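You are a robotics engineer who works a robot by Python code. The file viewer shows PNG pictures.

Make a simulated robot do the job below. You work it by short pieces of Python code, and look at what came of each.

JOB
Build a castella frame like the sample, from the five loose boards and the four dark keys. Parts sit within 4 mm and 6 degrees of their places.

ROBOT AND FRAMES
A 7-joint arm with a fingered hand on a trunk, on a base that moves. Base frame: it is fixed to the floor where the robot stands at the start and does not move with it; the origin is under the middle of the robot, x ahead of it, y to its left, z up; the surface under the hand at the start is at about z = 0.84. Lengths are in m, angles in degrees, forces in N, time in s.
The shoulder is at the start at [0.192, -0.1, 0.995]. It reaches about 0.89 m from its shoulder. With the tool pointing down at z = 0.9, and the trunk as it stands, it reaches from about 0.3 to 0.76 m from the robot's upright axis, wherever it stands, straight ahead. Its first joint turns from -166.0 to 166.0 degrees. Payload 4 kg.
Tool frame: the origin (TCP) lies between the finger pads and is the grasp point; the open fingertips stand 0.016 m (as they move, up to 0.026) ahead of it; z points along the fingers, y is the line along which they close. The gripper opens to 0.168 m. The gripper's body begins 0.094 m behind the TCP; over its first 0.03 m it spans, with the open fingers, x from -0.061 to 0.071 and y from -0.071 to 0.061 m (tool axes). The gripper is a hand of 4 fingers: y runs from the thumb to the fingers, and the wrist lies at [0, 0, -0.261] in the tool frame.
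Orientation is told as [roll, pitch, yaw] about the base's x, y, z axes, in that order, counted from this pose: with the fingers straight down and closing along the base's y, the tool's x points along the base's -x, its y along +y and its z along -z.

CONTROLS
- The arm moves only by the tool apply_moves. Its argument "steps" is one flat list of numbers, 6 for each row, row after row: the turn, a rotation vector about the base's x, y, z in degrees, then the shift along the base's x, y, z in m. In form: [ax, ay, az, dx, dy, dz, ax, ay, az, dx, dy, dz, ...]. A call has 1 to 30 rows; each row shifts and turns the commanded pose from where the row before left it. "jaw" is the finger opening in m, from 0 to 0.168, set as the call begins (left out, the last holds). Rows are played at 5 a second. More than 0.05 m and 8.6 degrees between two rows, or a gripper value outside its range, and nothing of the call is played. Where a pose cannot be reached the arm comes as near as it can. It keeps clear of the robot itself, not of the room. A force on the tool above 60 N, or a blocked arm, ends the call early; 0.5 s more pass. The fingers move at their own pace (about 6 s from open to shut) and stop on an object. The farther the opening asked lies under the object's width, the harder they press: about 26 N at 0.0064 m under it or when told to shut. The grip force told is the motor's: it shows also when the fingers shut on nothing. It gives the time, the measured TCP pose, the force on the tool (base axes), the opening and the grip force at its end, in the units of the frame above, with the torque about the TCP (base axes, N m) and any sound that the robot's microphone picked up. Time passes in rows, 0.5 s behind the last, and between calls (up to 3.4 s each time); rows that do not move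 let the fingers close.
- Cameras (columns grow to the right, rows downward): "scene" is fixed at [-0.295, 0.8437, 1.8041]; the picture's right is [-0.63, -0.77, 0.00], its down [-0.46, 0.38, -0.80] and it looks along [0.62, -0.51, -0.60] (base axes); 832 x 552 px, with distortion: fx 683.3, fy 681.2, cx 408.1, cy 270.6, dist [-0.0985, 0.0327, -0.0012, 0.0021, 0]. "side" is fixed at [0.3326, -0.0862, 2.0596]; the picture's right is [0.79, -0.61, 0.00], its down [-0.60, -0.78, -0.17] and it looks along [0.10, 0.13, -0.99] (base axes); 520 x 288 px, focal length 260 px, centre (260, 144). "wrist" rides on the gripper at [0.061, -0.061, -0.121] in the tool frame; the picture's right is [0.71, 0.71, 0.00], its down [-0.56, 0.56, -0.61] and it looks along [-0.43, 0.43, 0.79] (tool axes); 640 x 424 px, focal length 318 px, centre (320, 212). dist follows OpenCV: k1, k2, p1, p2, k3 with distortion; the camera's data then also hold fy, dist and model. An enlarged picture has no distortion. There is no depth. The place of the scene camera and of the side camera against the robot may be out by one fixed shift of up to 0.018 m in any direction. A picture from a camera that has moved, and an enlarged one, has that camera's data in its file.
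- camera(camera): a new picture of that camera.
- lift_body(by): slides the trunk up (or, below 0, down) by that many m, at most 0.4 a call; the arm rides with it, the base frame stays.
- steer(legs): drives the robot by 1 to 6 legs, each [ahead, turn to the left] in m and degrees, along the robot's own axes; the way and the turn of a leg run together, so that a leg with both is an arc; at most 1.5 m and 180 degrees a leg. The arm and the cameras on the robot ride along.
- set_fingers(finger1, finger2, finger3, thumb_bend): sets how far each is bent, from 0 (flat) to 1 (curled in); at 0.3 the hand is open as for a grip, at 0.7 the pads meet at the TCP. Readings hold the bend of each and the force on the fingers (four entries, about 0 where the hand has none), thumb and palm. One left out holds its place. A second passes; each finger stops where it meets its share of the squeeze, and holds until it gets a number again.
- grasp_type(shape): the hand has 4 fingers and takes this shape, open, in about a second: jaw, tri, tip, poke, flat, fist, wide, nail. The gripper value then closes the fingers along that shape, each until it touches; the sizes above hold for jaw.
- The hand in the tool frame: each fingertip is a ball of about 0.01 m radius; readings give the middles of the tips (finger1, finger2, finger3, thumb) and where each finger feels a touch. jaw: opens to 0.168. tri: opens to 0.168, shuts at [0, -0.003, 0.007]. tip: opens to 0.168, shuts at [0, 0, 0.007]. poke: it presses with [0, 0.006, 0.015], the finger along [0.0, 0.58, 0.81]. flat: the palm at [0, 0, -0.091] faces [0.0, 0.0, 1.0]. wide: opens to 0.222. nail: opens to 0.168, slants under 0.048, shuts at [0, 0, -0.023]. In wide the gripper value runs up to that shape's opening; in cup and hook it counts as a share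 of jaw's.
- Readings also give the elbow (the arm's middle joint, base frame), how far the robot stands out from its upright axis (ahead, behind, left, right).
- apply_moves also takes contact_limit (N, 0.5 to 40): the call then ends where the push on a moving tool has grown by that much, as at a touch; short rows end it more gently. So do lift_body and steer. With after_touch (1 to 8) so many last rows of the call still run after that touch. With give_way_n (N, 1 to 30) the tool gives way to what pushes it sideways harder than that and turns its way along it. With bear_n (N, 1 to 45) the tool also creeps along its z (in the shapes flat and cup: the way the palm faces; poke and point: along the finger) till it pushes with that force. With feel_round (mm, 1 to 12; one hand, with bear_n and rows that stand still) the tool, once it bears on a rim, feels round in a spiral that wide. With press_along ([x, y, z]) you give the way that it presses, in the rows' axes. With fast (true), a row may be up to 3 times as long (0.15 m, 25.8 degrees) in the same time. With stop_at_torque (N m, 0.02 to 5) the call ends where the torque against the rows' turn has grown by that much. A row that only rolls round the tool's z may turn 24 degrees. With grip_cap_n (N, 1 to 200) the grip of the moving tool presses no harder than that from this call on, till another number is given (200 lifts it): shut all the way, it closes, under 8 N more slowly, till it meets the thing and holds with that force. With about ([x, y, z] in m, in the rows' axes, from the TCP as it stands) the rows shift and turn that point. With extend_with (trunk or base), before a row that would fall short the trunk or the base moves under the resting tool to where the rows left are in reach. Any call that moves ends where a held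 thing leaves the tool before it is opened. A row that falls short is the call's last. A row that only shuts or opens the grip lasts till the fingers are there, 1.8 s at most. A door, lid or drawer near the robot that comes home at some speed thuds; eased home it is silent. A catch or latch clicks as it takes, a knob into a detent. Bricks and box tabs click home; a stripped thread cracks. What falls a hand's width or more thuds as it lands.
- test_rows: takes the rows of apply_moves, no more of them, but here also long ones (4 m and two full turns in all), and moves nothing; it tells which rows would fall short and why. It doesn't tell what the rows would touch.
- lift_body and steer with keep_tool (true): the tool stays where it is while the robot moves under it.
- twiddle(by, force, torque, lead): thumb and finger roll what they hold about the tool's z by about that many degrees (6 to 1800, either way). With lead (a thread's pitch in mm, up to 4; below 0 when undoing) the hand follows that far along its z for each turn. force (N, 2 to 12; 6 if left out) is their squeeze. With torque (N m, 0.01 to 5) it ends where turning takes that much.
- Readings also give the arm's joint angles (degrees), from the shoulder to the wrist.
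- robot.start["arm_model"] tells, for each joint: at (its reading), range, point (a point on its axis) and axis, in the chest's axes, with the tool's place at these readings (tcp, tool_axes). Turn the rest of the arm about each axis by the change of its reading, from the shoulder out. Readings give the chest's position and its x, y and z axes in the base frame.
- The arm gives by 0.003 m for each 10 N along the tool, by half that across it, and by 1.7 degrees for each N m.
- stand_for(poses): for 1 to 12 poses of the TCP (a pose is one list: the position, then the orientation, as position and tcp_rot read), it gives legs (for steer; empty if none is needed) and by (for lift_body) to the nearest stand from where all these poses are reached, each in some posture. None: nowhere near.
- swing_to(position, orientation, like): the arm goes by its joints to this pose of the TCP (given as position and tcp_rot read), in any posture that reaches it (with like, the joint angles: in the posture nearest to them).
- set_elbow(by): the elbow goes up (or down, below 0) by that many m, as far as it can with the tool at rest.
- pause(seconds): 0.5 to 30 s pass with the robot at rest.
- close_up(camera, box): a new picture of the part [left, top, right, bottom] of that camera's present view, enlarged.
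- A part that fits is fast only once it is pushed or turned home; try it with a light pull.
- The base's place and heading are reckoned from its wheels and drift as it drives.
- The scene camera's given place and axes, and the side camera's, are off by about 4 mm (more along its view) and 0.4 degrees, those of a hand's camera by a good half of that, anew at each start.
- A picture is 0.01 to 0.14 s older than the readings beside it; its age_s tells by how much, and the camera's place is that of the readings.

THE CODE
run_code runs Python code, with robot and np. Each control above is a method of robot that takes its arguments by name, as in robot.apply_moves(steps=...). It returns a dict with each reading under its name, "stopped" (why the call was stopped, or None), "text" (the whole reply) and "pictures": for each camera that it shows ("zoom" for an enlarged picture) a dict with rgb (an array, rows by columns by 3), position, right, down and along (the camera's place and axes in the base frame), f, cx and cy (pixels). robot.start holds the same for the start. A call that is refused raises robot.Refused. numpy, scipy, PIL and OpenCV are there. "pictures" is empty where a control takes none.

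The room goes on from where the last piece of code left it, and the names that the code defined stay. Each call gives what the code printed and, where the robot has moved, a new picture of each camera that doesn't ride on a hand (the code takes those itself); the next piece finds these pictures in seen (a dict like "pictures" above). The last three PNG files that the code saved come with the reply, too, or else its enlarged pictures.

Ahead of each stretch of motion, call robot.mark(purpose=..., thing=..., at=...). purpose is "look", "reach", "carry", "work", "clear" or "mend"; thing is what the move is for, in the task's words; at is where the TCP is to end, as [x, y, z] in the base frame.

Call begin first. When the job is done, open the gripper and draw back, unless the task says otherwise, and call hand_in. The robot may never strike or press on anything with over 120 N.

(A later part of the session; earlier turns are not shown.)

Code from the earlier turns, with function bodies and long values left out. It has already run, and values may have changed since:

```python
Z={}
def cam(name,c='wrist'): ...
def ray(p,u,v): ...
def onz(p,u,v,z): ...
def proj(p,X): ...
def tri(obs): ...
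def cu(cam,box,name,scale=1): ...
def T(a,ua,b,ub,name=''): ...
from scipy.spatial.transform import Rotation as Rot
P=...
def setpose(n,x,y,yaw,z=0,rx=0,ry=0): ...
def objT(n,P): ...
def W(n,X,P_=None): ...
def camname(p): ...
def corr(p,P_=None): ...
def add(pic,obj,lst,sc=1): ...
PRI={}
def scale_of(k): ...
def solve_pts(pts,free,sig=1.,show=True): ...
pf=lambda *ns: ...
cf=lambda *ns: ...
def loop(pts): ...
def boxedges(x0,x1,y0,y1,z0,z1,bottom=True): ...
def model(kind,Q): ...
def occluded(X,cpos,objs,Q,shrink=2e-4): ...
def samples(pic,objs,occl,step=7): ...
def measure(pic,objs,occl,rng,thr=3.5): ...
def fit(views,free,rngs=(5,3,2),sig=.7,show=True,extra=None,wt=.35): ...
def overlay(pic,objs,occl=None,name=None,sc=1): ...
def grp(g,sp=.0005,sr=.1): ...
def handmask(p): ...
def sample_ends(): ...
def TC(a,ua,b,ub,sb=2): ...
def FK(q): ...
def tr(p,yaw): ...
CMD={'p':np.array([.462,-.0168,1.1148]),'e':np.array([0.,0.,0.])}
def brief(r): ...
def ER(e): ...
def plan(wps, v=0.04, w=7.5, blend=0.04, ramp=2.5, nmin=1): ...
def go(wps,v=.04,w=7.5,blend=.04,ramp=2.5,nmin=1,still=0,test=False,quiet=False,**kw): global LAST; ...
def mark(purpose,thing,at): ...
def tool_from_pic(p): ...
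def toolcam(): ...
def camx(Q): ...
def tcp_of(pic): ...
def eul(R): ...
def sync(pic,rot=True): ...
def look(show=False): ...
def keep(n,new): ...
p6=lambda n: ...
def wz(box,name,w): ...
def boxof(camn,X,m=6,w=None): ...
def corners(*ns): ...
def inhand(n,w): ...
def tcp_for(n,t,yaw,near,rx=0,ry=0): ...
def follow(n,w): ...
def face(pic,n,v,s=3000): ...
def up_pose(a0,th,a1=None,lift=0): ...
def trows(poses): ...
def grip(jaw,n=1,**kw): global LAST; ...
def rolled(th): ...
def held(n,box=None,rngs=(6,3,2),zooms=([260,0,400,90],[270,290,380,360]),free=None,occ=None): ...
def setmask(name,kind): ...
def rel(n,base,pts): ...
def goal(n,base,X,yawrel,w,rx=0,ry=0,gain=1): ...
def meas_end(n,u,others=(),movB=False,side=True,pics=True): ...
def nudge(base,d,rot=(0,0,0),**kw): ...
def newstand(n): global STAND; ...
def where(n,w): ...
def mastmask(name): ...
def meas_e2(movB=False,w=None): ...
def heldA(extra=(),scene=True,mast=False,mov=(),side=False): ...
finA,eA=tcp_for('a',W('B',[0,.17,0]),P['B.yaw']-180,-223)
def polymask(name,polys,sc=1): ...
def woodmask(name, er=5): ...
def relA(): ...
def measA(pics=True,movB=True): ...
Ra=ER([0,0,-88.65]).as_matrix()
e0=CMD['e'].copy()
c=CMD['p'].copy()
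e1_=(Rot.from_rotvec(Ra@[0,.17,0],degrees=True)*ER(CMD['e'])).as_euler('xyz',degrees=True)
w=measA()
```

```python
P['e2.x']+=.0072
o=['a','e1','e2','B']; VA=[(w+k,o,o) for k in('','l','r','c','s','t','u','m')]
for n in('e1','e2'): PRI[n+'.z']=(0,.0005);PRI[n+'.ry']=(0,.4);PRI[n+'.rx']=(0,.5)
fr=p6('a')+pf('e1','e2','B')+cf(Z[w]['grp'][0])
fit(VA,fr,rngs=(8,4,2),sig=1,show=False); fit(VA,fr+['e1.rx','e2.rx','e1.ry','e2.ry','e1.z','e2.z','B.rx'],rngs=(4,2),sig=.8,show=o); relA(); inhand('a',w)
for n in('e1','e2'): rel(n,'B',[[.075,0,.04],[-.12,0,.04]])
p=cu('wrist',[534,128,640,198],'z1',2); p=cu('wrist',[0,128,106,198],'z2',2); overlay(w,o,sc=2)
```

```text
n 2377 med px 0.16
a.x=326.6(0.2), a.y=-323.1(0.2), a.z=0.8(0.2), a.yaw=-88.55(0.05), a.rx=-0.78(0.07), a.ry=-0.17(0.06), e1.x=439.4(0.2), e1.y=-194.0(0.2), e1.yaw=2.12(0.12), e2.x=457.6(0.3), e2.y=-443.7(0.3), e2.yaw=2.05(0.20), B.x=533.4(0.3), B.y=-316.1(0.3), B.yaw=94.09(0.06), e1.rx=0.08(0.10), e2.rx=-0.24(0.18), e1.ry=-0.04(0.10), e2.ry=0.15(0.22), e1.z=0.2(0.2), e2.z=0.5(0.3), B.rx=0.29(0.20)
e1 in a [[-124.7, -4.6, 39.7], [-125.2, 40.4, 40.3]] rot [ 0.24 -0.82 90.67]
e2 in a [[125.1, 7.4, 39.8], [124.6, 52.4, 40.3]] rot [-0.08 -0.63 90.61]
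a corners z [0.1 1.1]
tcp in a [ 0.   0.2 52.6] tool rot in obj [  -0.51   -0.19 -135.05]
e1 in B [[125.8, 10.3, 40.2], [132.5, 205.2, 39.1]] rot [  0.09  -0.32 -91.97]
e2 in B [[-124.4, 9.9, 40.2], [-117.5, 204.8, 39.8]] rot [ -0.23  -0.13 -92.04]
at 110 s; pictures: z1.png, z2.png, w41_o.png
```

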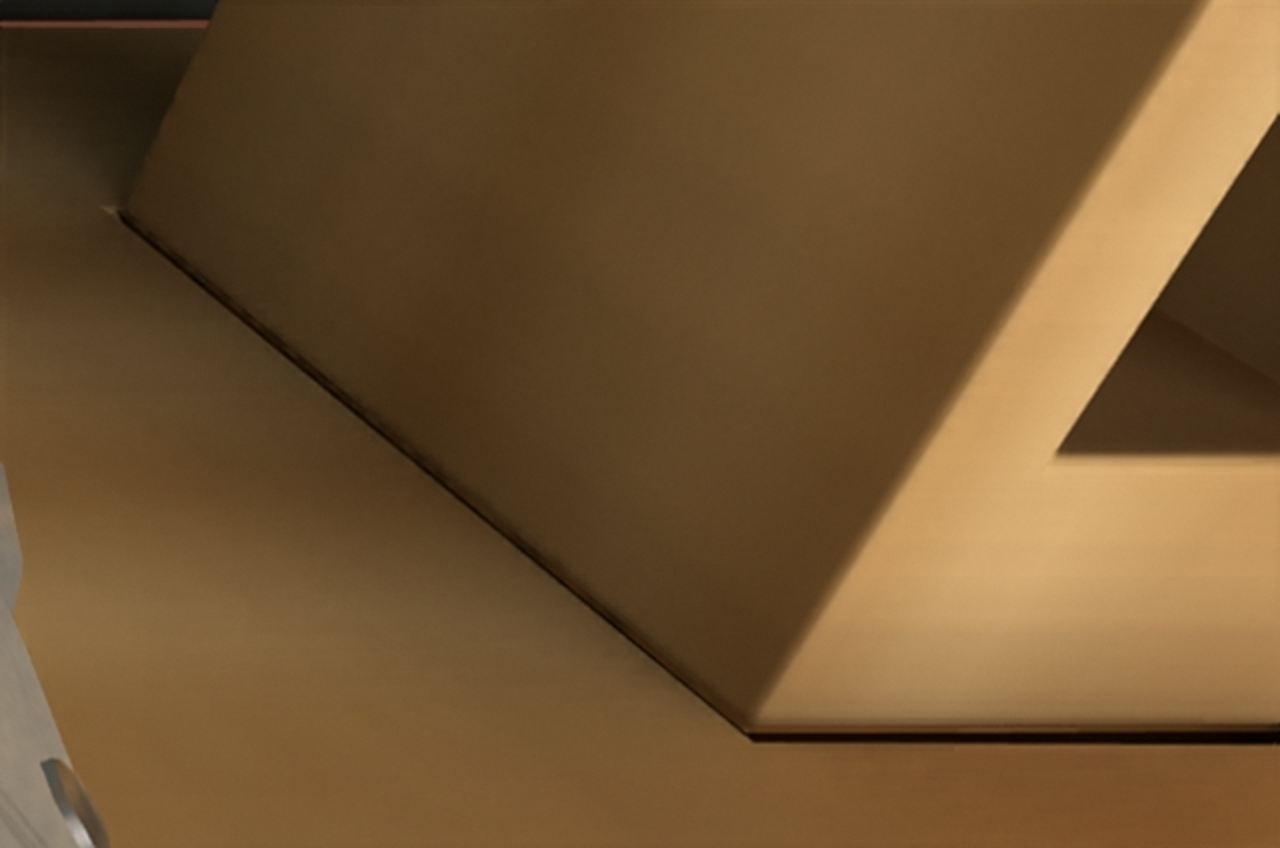

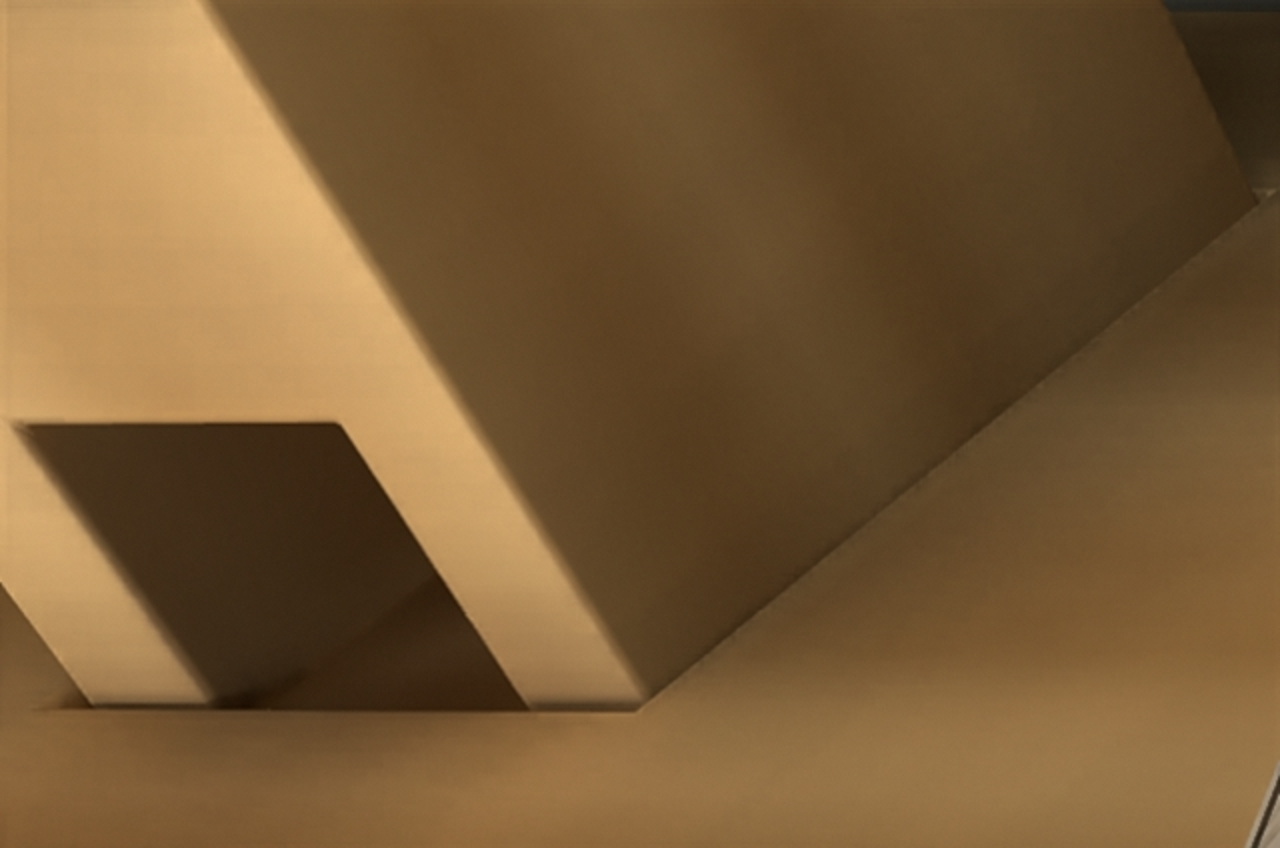

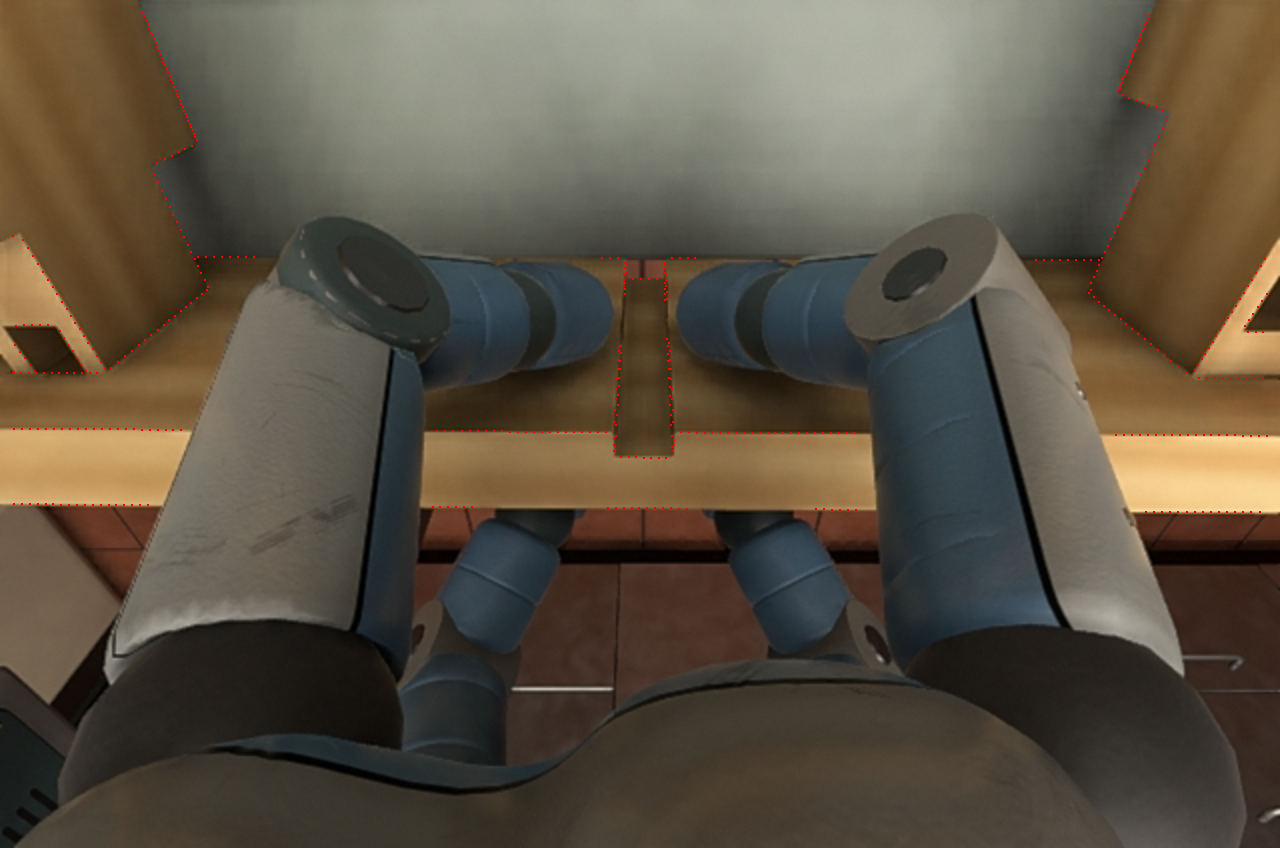

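```python
for n in('e1','e2'):
    for a in('z','rx','ry'): P[n+'.'+a]=0
P['B.rx']=0; P['a0.yaw']=-88.0; Ra=ER([0,0,-88.0]).as_matrix()
c=CMD['p'].copy(); e1_=(Rot.from_rotvec(Ra@[.5,.15,.2],degrees=True)*ER(CMD['e'])).as_euler('xyz',degrees=True); e1_[2]-=360
r=go([(c+Ra@[0,0,.0004],e1_),(c+Ra@[0,.0042,.0004],e1_),(c+Ra@[0,.0042,-.001],e1_)],v=.0011,w=.5,ramp=0,blend=.0002,contact_limit=8,still=2)
P['e2.x']+=.004;P['B.x']+=.002;P['B.yaw']+=.8
w=measA(pics=False); overlay(w,o,sc=2); cu('wrist',[534,128,640,198],'z1',2); overlay(w+'s',o)
```

```text
t 112.3 stop None pos [0.3313, -0.3226, 0.8941] rot [-0.3, -0.1, 136.2] F [-1.3, 0.6, -3.2] T [0.03, 0.04, -0.11] gap 0.0319 grip 16.1
  cmd [ 0.3329 -0.3194  0.894 ] [  -0.2395    0.0792 -223.5571] q [55.4, -1.1, 12.6, 127.5, -0.3, 40.1, 79.5] base [0.0014, 0.0568, -0.1] chest [0.0001, 0.0613, 1.1037]
  tips [[0.0235, -0.0003, 0.0059], [-0.0006, 0.0231, 0.0058], [-0.0233, 0.0006, 0.0058], [0.0004, -0.0229, 0.006]] ff [12.3, 14.6, 13.9, 0.0, 15.5, 0.0]
   {'mean force': [-0.87, -0.4, -2.87], 'touch': [[0.0189, 0.0047, 0.0046], [0.0056, 0.0192, 0.0062], [-0.0187, -0.0046, 0.0062], [-0.0049, -0.019, 0.0058]], "joints allow a turn about the tool's z of": [100.0, -270.0]}
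w42 tcp [ 0.3315 -0.3222  0.8932] [  -0.28   -0.26 -223.92] minus cmd [-1.4 -2.8 -0.8]
n 2353 med px 0.19
a.x=331.0(0.1), a.y=-322.5(0.1), a.z=0.5(0.1), a.yaw=-88.90(0.04), a.rx=-0.25(0.07), a.ry=-0.09(0.06), e1.x=442.2(0.1), e1.y=-193.3(0.1), e1.yaw=2.16(0.10), e2.x=461.1(0.3), e2.y=-442.9(0.2), e2.yaw=2.30(0.12), B.x=536.9(0.1), B.y=-314.8(0.3), B.yaw=94.27(0.06)
tcp in a [ 0.   0.3 52.6] tool rot in obj [  -0.52   -0.12 -134.91]
e1 in a [[-124.8, -6.5, 39.7], [-125.6, 38.5, 39.9]] rot [ 0.09 -0.25 91.06]
e2 in a [[125.5, 7.6, 39.3], [124.5, 52.6, 39.5]] rot [ 0.09 -0.25 91.2 ]
a corners z [0.2 0.7]
tcp-cmd [-1.3 -3.1 -1.4]
at 112 s; pictures: scene, side, w42_o.png, z1.png, w42s_o.png
```

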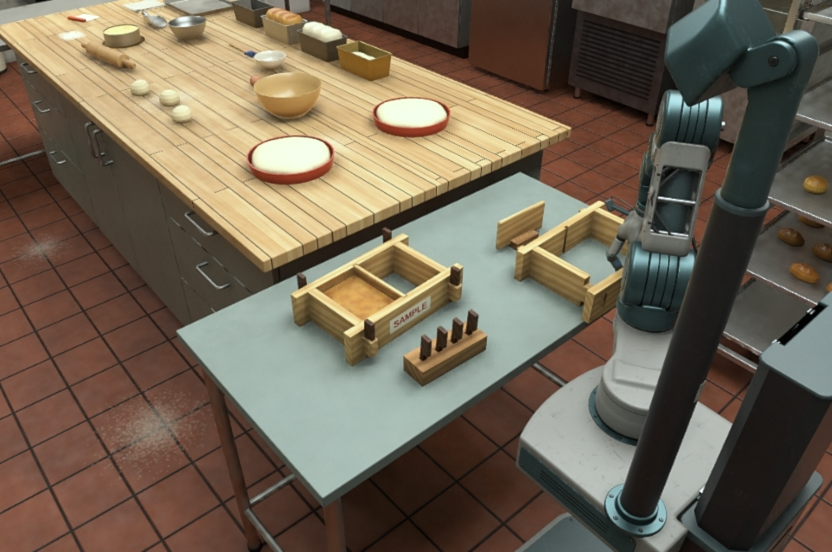

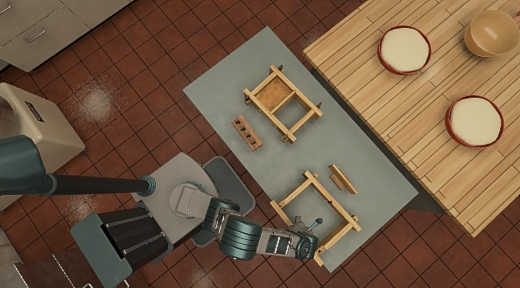

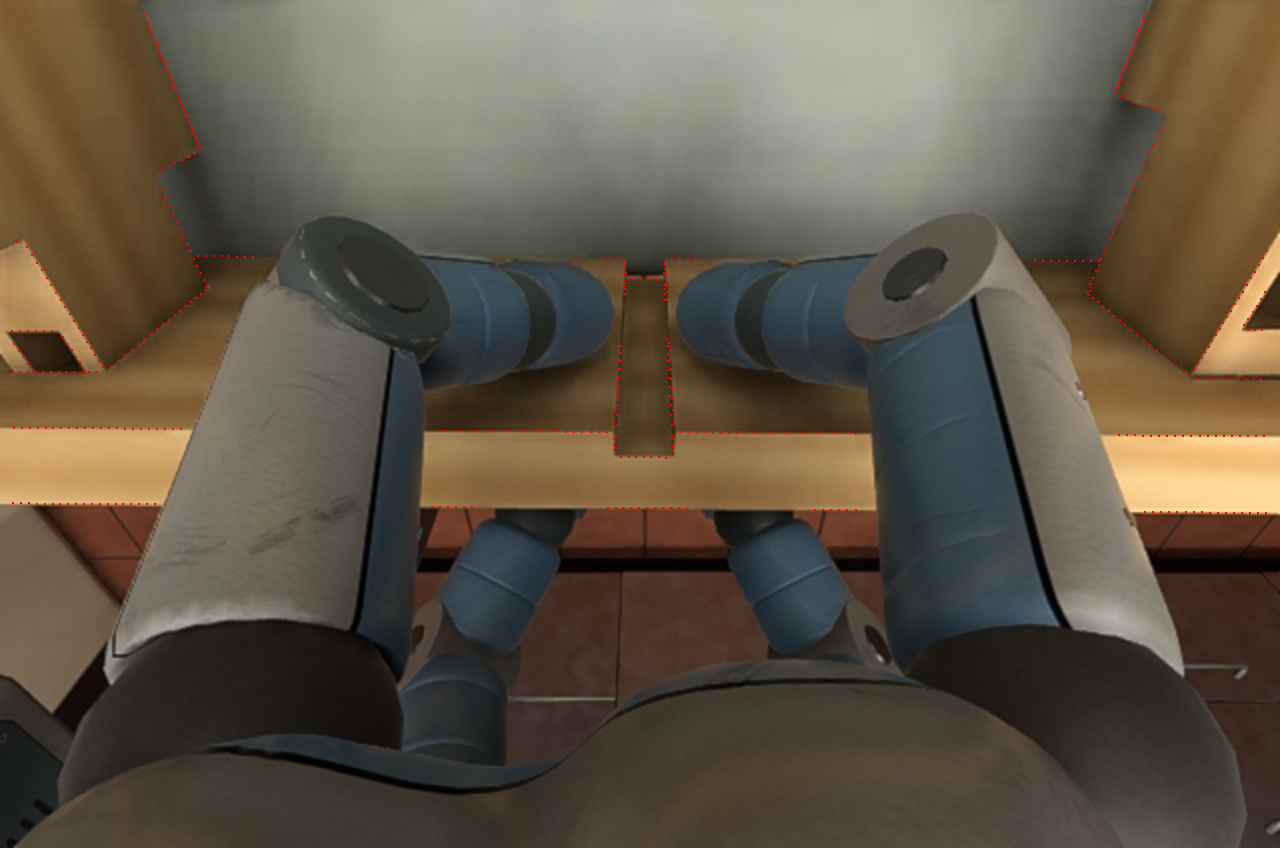

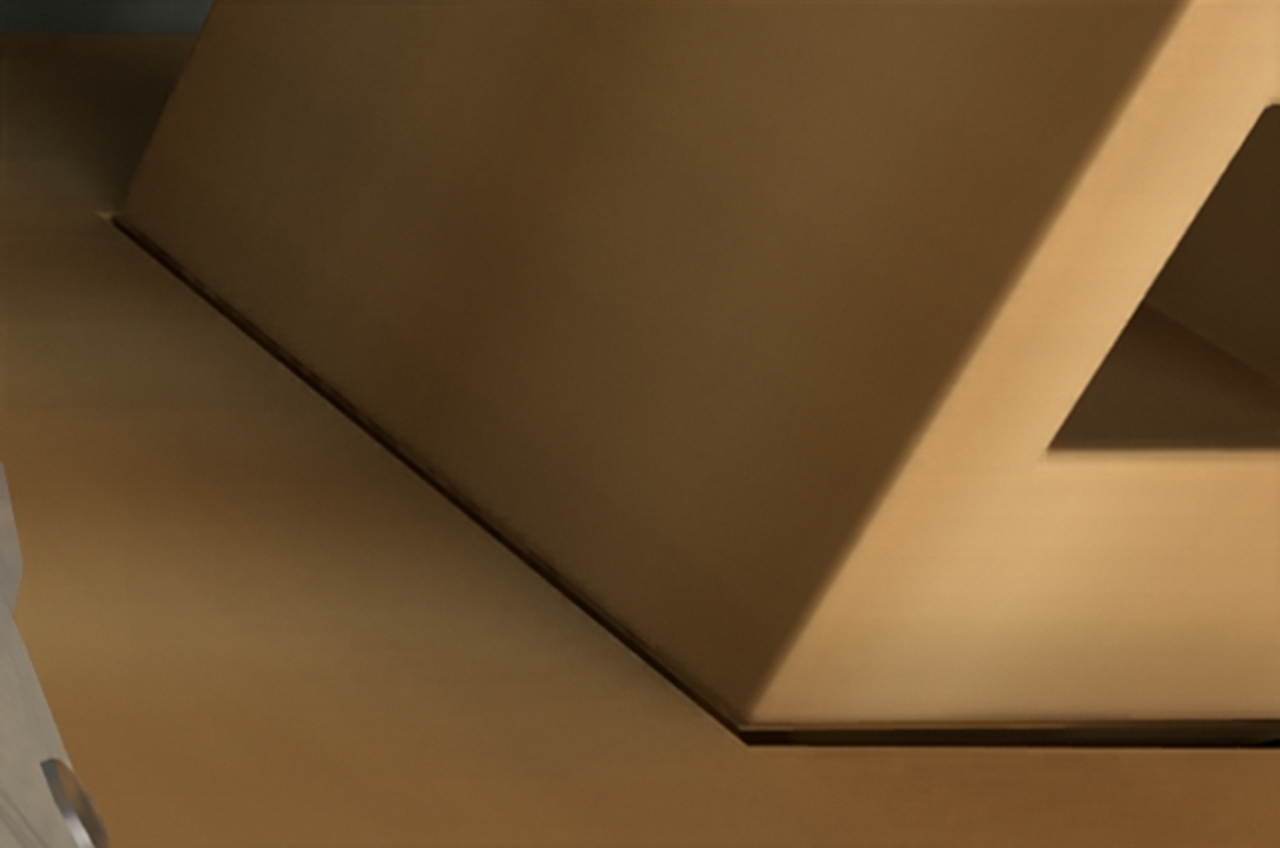

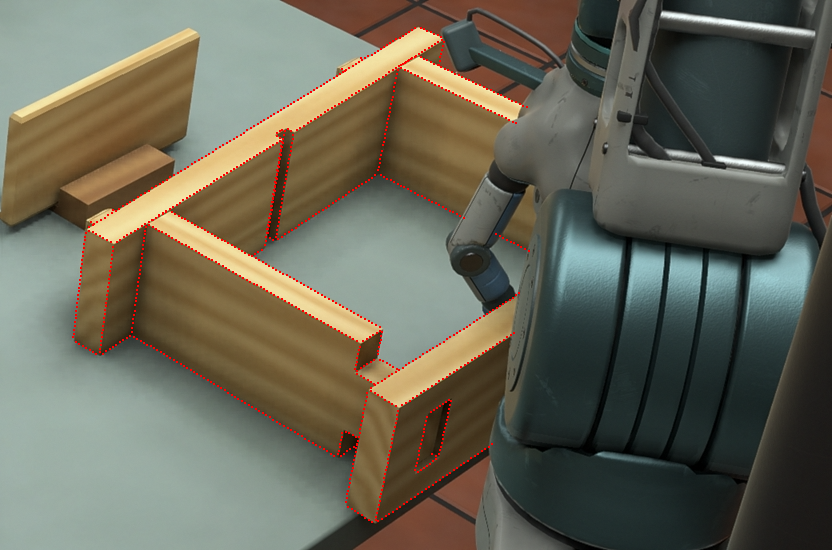

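```python
r=nudge('a0',[0,0,-1.3],(0,.1,0),v=.0007,still=3)
w=measA(pics=False); overlay(w,o,sc=2); cu('wrist',[534,128,640,198],'z1',2); cu('wrist',[0,128,106,198],'z2',2);
```

```text
t 113.8 stop None pos [0.3331, -0.3207, 0.8936] rot [-0.3, 0.0, 136.4] F [-0.2, 0.1, 0.5] T [0.01, -0.01, 0.03] gap 0.0322 grip 16.2
  cmd [ 0.3329 -0.3194  0.8927] [  -0.3095    0.0078 -223.5571] q [55.5, -1.1, 12.7, 127.5, -0.4, 39.9, 79.4] base [0.0014, 0.0568, -0.1] chest [-0.0, 0.0615, 1.1037]
  tips [[0.0237, -0.0001, 0.0052], [-0.0006, 0.0231, 0.0058], [-0.0233, 0.0006, 0.0058], [0.0004, -0.0229, 0.006]] ff [13.3, 13.7, 15.3, 0.1, 15.5, 0.1]
   {'mean force': [0.0, 0.33, 0.07], 'touch': [[0.019, 0.0045, 0.0058], [0.0054, 0.0186, 0.0056], [-0.0189, -0.0048, 0.0066], [-0.0051, -0.0189, 0.0059]], "joints allow a turn about the tool's z of": [100.0, -270.0]}
w43 tcp [ 0.3304 -0.323   0.8913] [  -0.22   -0.09 -223.74] minus cmd [-2.4 -3.6 -1.4]
n 2304 med px 0.21
a.x=331.6(0.1), a.y=-322.3(0.1), a.z=-0.1(0.1), a.yaw=-88.50(0.04), a.rx=0.38(0.07), a.ry=0.02(0.06), e1.x=442.2(0.1), e1.y=-193.3(0.1), e1.yaw=2.19(0.10), e2.x=461.0(0.3), e2.y=-442.7(0.2), e2.yaw=2.22(0.12), B.x=536.9(0.1), B.y=-314.8(0.3), B.yaw=94.27(0.06)
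tcp in a [ 0.   0.3 52.4] tool rot in obj [  -0.04   -0.38 -135.19]
e1 in a [[-124.7, -5.8, 40.1], [-125.2, 39.2, 39.8]] rot [-0.01  0.38 90.7 ]
e2 in a [[125.2, 6.5, 40.1], [124.6, 51.5, 39.8]] rot [-0.01  0.38 90.72]
a corners z [ 0.  -0.1]
tcp-cmd [-1.3 -3.  -1. ]
at 114 s; pictures: scene, side, w43_o.png, z1.png, z2.png
```

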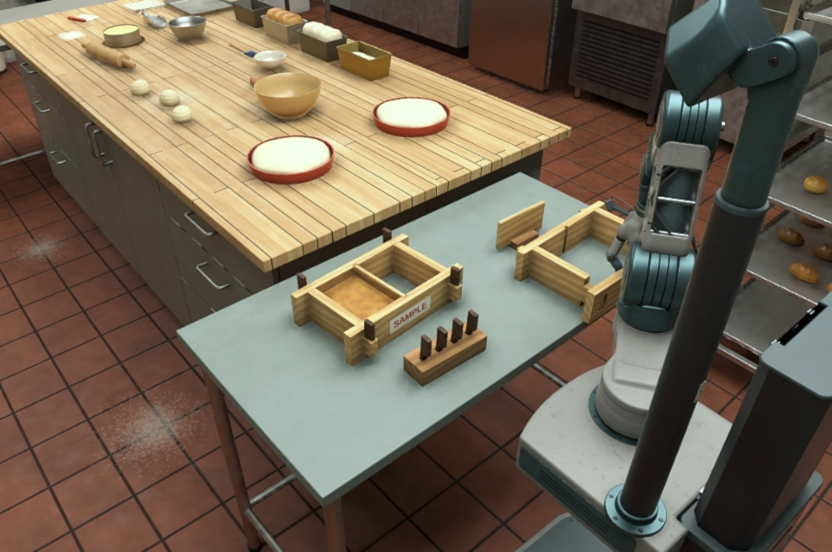

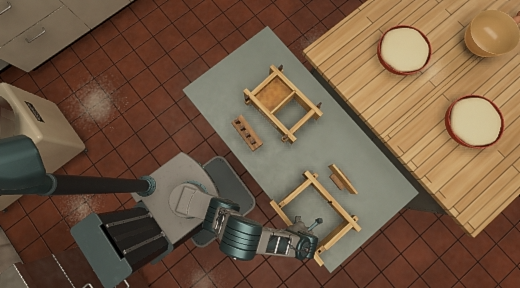

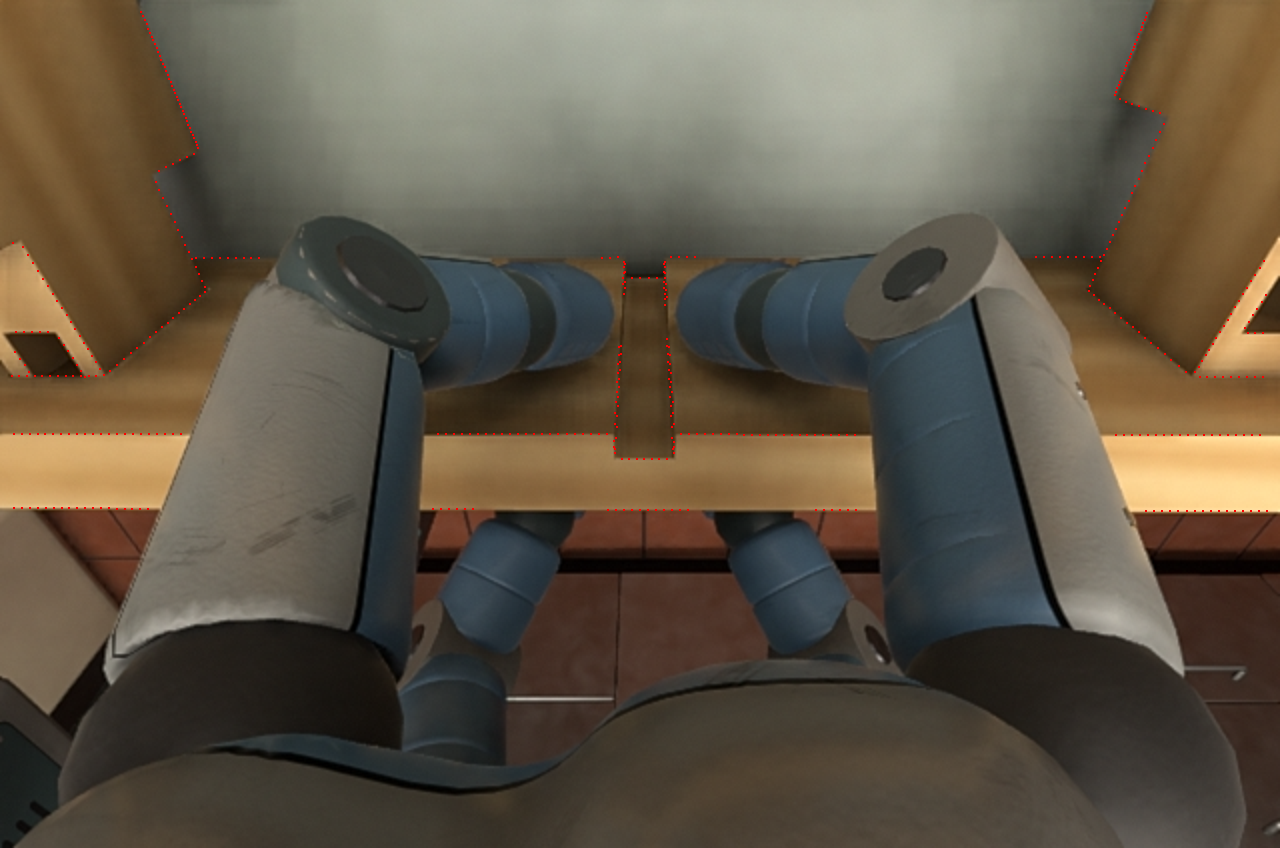

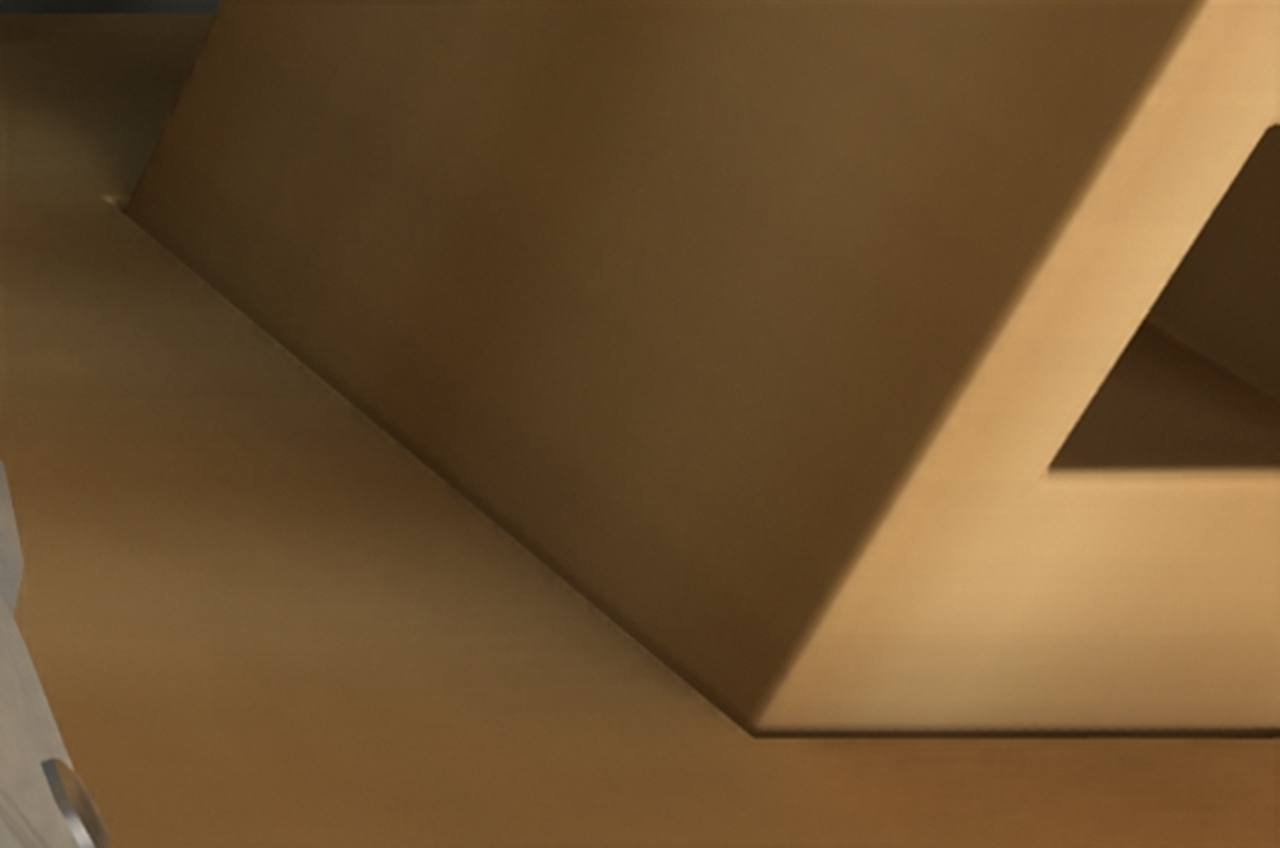

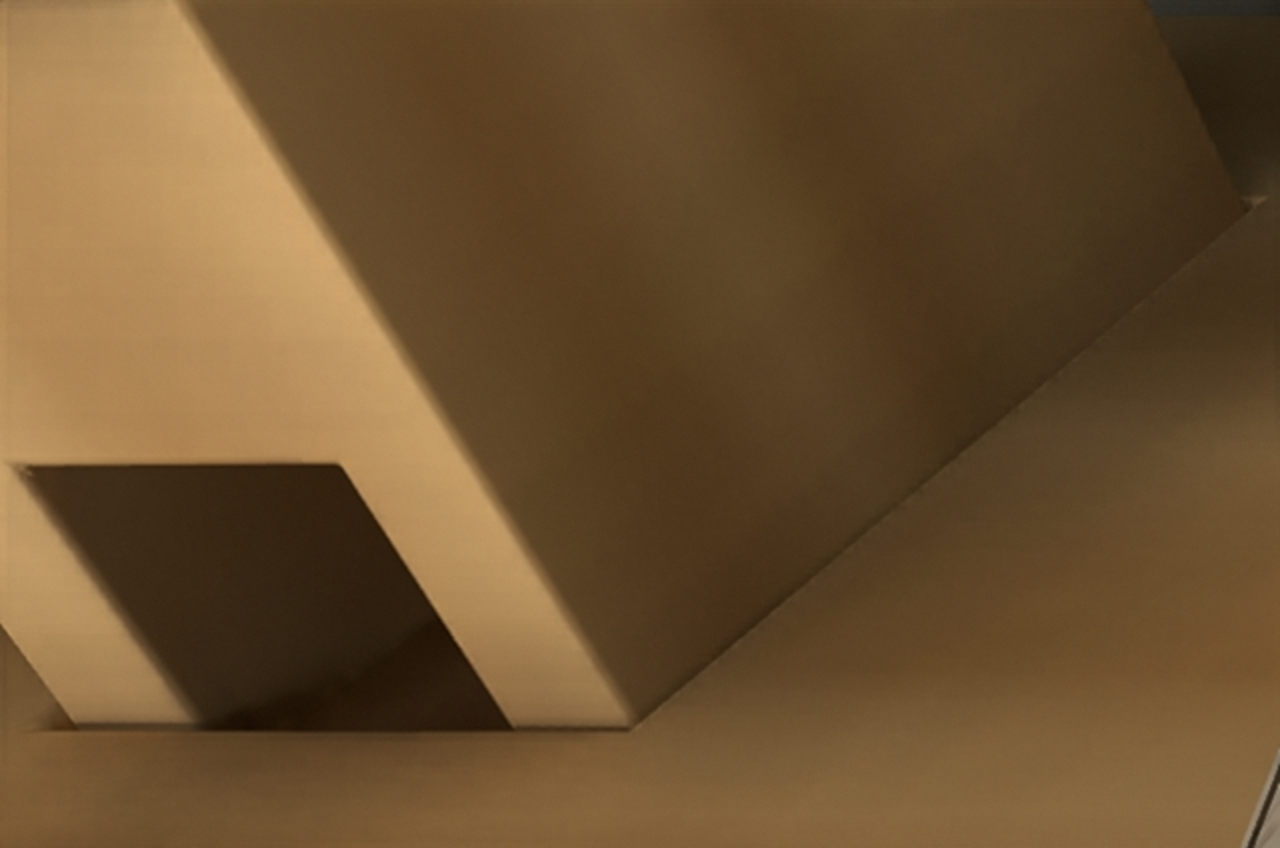

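```python
P['a0.yaw']=-87.8
r=nudge('a0',[.15,16,0],(0,0,1.0),v=.002,contact_limit=10)
w=measA(pics=False); overlay(w,o,sc=2); overlay(w+'s',o)
```

```text
t 116.2 stop None pos [0.348, -0.3227, 0.8936] rot [-0.3, -0.1, 137.4] F [-0.9, 0.2, 1.2] T [-0.01, -0.01, 0.0] gap 0.0322 grip 16.1
  cmd [ 0.3488 -0.3189  0.8927] [  -0.3095    0.0078 -222.5571] q [54.1, -1.4, 14.4, 125.0, -0.4, 40.8, 80.0] base [0.0014, 0.0568, -0.1] chest [-0.0, 0.0615, 1.1036]
  tips [[0.0237, -0.0001, 0.0052], [-0.0006, 0.0231, 0.0058], [-0.0233, 0.0006, 0.0058], [0.0004, -0.0229, 0.006]] ff [13.8, 13.8, 15.6, 0.1, 15.1, 0.0]
   {'touch': [[0.0182, 0.0049, 0.0054], [0.0051, 0.0191, 0.0062], [-0.0192, -0.0045, 0.006], [-0.0049, -0.0192, 0.0066]], "joints allow a turn about the tool's z of": [100.0, -270.0]}
w44 tcp [ 0.348  -0.3231  0.8908] [  -0.31   -0.23 -222.66] minus cmd [-0.9 -4.2 -1.9]
n 2207 med px 0.18
a.x=347.2(0.1), a.y=-322.5(0.1), a.z=-0.4(0.2), a.yaw=-87.44(0.04), a.rx=-0.10(0.07), a.ry=0.08(0.06), e1.x=442.3(0.1), e1.y=-193.3(0.1), e1.yaw=2.24(0.10), e2.x=461.6(0.3), e2.y=-442.8(0.2), e2.yaw=2.28(0.14), B.x=536.9(0.1), B.y=-314.8(0.3), B.yaw=94.26(0.06)
tcp in a [ 0.   0.3 52.4] tool rot in obj [  -0.37   -0.21 -135.17]
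e1 in a [[-125.5, -19.3, 40.2], [-125.2, 25.7, 40.2]] rot [-0.08 -0.1  89.67]
e2 in a [[124.7, -11.2, 40.5], [124.9, 33.8, 40.6]] rot [-0.08 -0.1  89.72]
a corners z [-0.2 -0.6]
tcp-cmd [-1.3 -3.7 -1.2]
at 116 s; pictures: scene, side, w44m.png, w44_o.png, w44s_o.png
```

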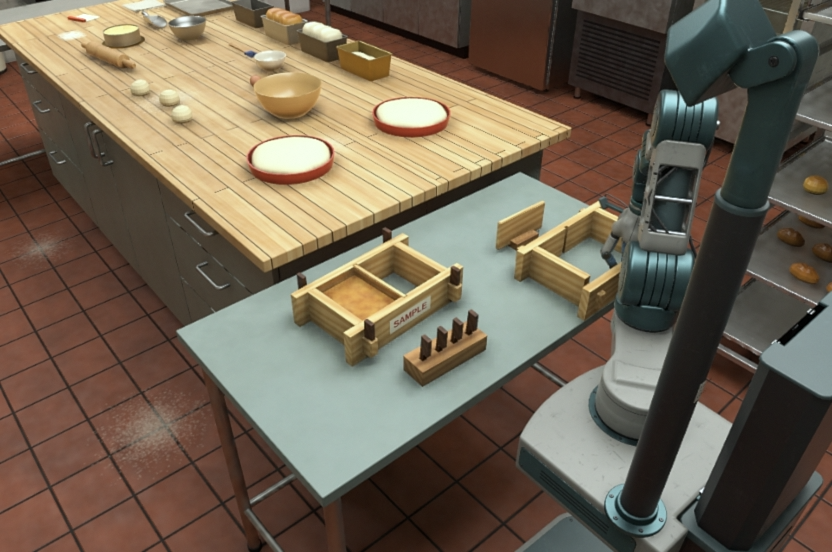

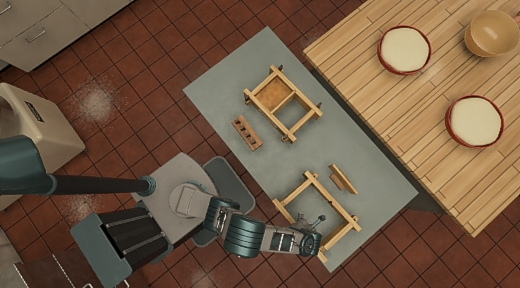

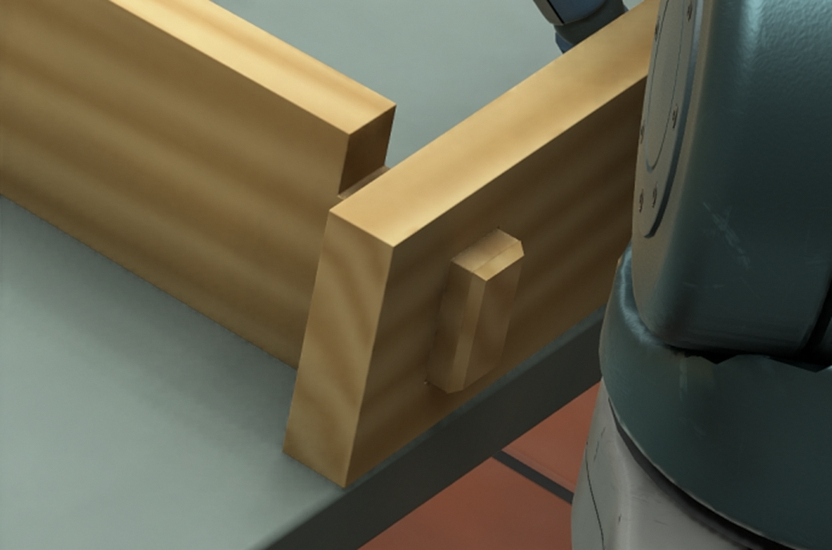

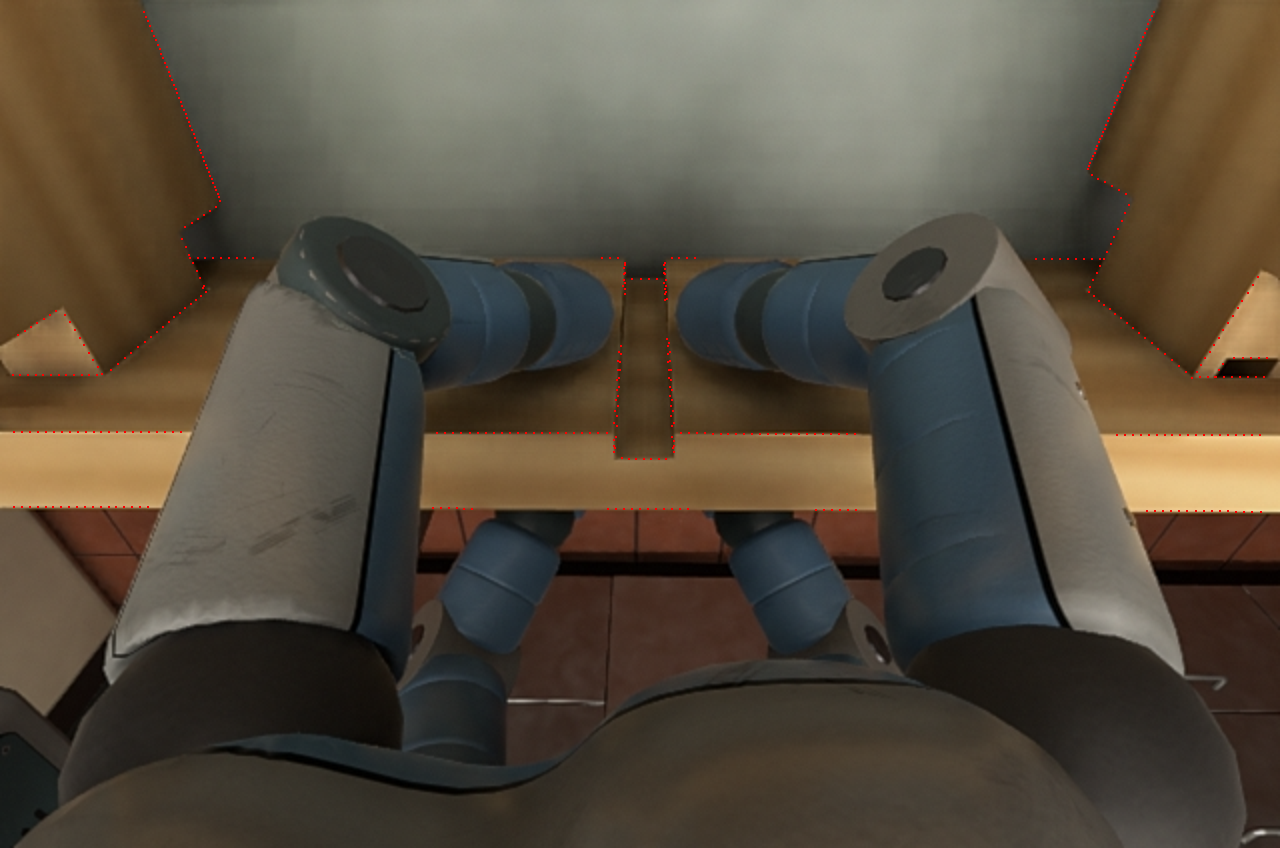

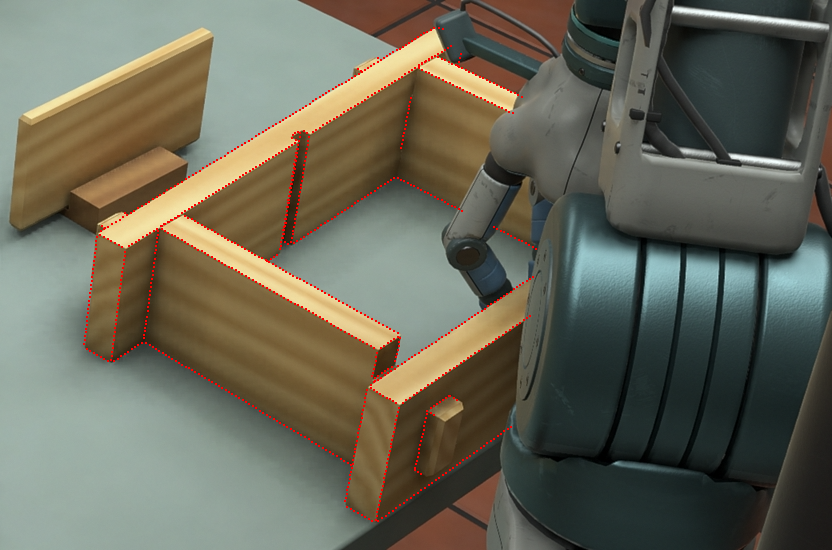

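```python
r=nudge('a0',[-.4,29,0.1],(0,0,-.15),v=.0025,contact_limit=12)
w=look(); follow('a',w); R,t=objT('a',P); y_=P['a.yaw']+90
for n,X,yy in(('e1',[-.125,.085,0],y_),('e2',[.125,.085,0],y_),('B',[0,.17,0],y_+90)):
    q=W('a',X); setpose(n,q[0],q[1],yy)
w=measA(pics=False)
for n in('e1','e2'): rel(n,'B',[[.075,0,.04]])
overlay(w,o,sc=2); overlay(w+'s',o); overlay(w+'t',o,sc=2)
```

```text
t 119.2 stop None pos [0.3765, -0.3201, 0.8924] rot [-0.3, -0.1, 137.3] F [-1.4, 0.4, -0.8] T [0.03, -0.02, -0.01] gap 0.0322 grip 15.8
  cmd [ 0.3778 -0.3174  0.8928] [  -0.3095    0.0078 -222.7071] q [51.4, -1.6, 17.2, 120.9, -0.4, 42.1, 83.0] base [0.0014, 0.0568, -0.1] chest [-0.0001, 0.0615, 1.1036]
  tips [[0.0237, -0.0001, 0.0052], [-0.0006, 0.0231, 0.0058], [-0.0233, 0.0006, 0.0058], [0.0004, -0.0229, 0.006]] ff [12.9, 13.5, 16.2, 0.0, 15.4, 0.0]
   {'touch': [[0.0191, 0.0052, 0.0051], [0.0049, 0.0181, 0.0056], [-0.0194, -0.005, 0.0062], [-0.0049, -0.0186, 0.0063]], "joints allow a turn about the tool's z of": [100.0, -270.0]}
w45 tcp [ 0.3766 -0.3201  0.8906] [  -0.37   -0.19 -222.8 ] minus cmd [-1.2 -2.7 -2.2]
w46 tcp [ 0.3766 -0.3201  0.8906] [  -0.37   -0.19 -222.8 ] minus cmd [-1.2 -2.7 -2.2]
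n 2152 med px 0.19
a.x=375.9(0.2), a.y=-320.2(0.1), a.z=-0.2(0.1), a.yaw=-87.62(0.05), a.rx=-0.09(0.07), a.ry=0.01(0.06), e1.x=455.6(0.1), e1.y=-191.9(0.1), e1.yaw=2.56(0.08), e2.x=465.4(0.4), e2.y=-442.0(0.2), e2.yaw=2.61(0.15), B.x=545.6(0.1), B.y=-313.6(0.3), B.yaw=92.35(0.06)
tcp in a [-0.   0.3 52.3] tool rot in obj [  -0.4    -0.22 -135.07]
e1 in a [[-124.6, -35.1, 40.1], [-124.7, 9.9, 40.1]] rot [-0.01 -0.09 90.18]
e2 in a [[125.9, -35.7, 40.1], [125.7, 9.3, 40.2]] rot [-0.01 -0.09 90.23]
a corners z [-0.1 -0.2]
tcp-cmd [-1.5 -2.8 -1.2]
e1 in B [[125.5, 10.0, 40.0]] rot [  0.     0.   -89.79]
e2 in B [[-124.7, 10.4, 40.0]] rot [  0.     0.   -89.74]
at 119 s; pictures: scene, side, w46_o.png, w46s_o.png, w46t_o.png
```

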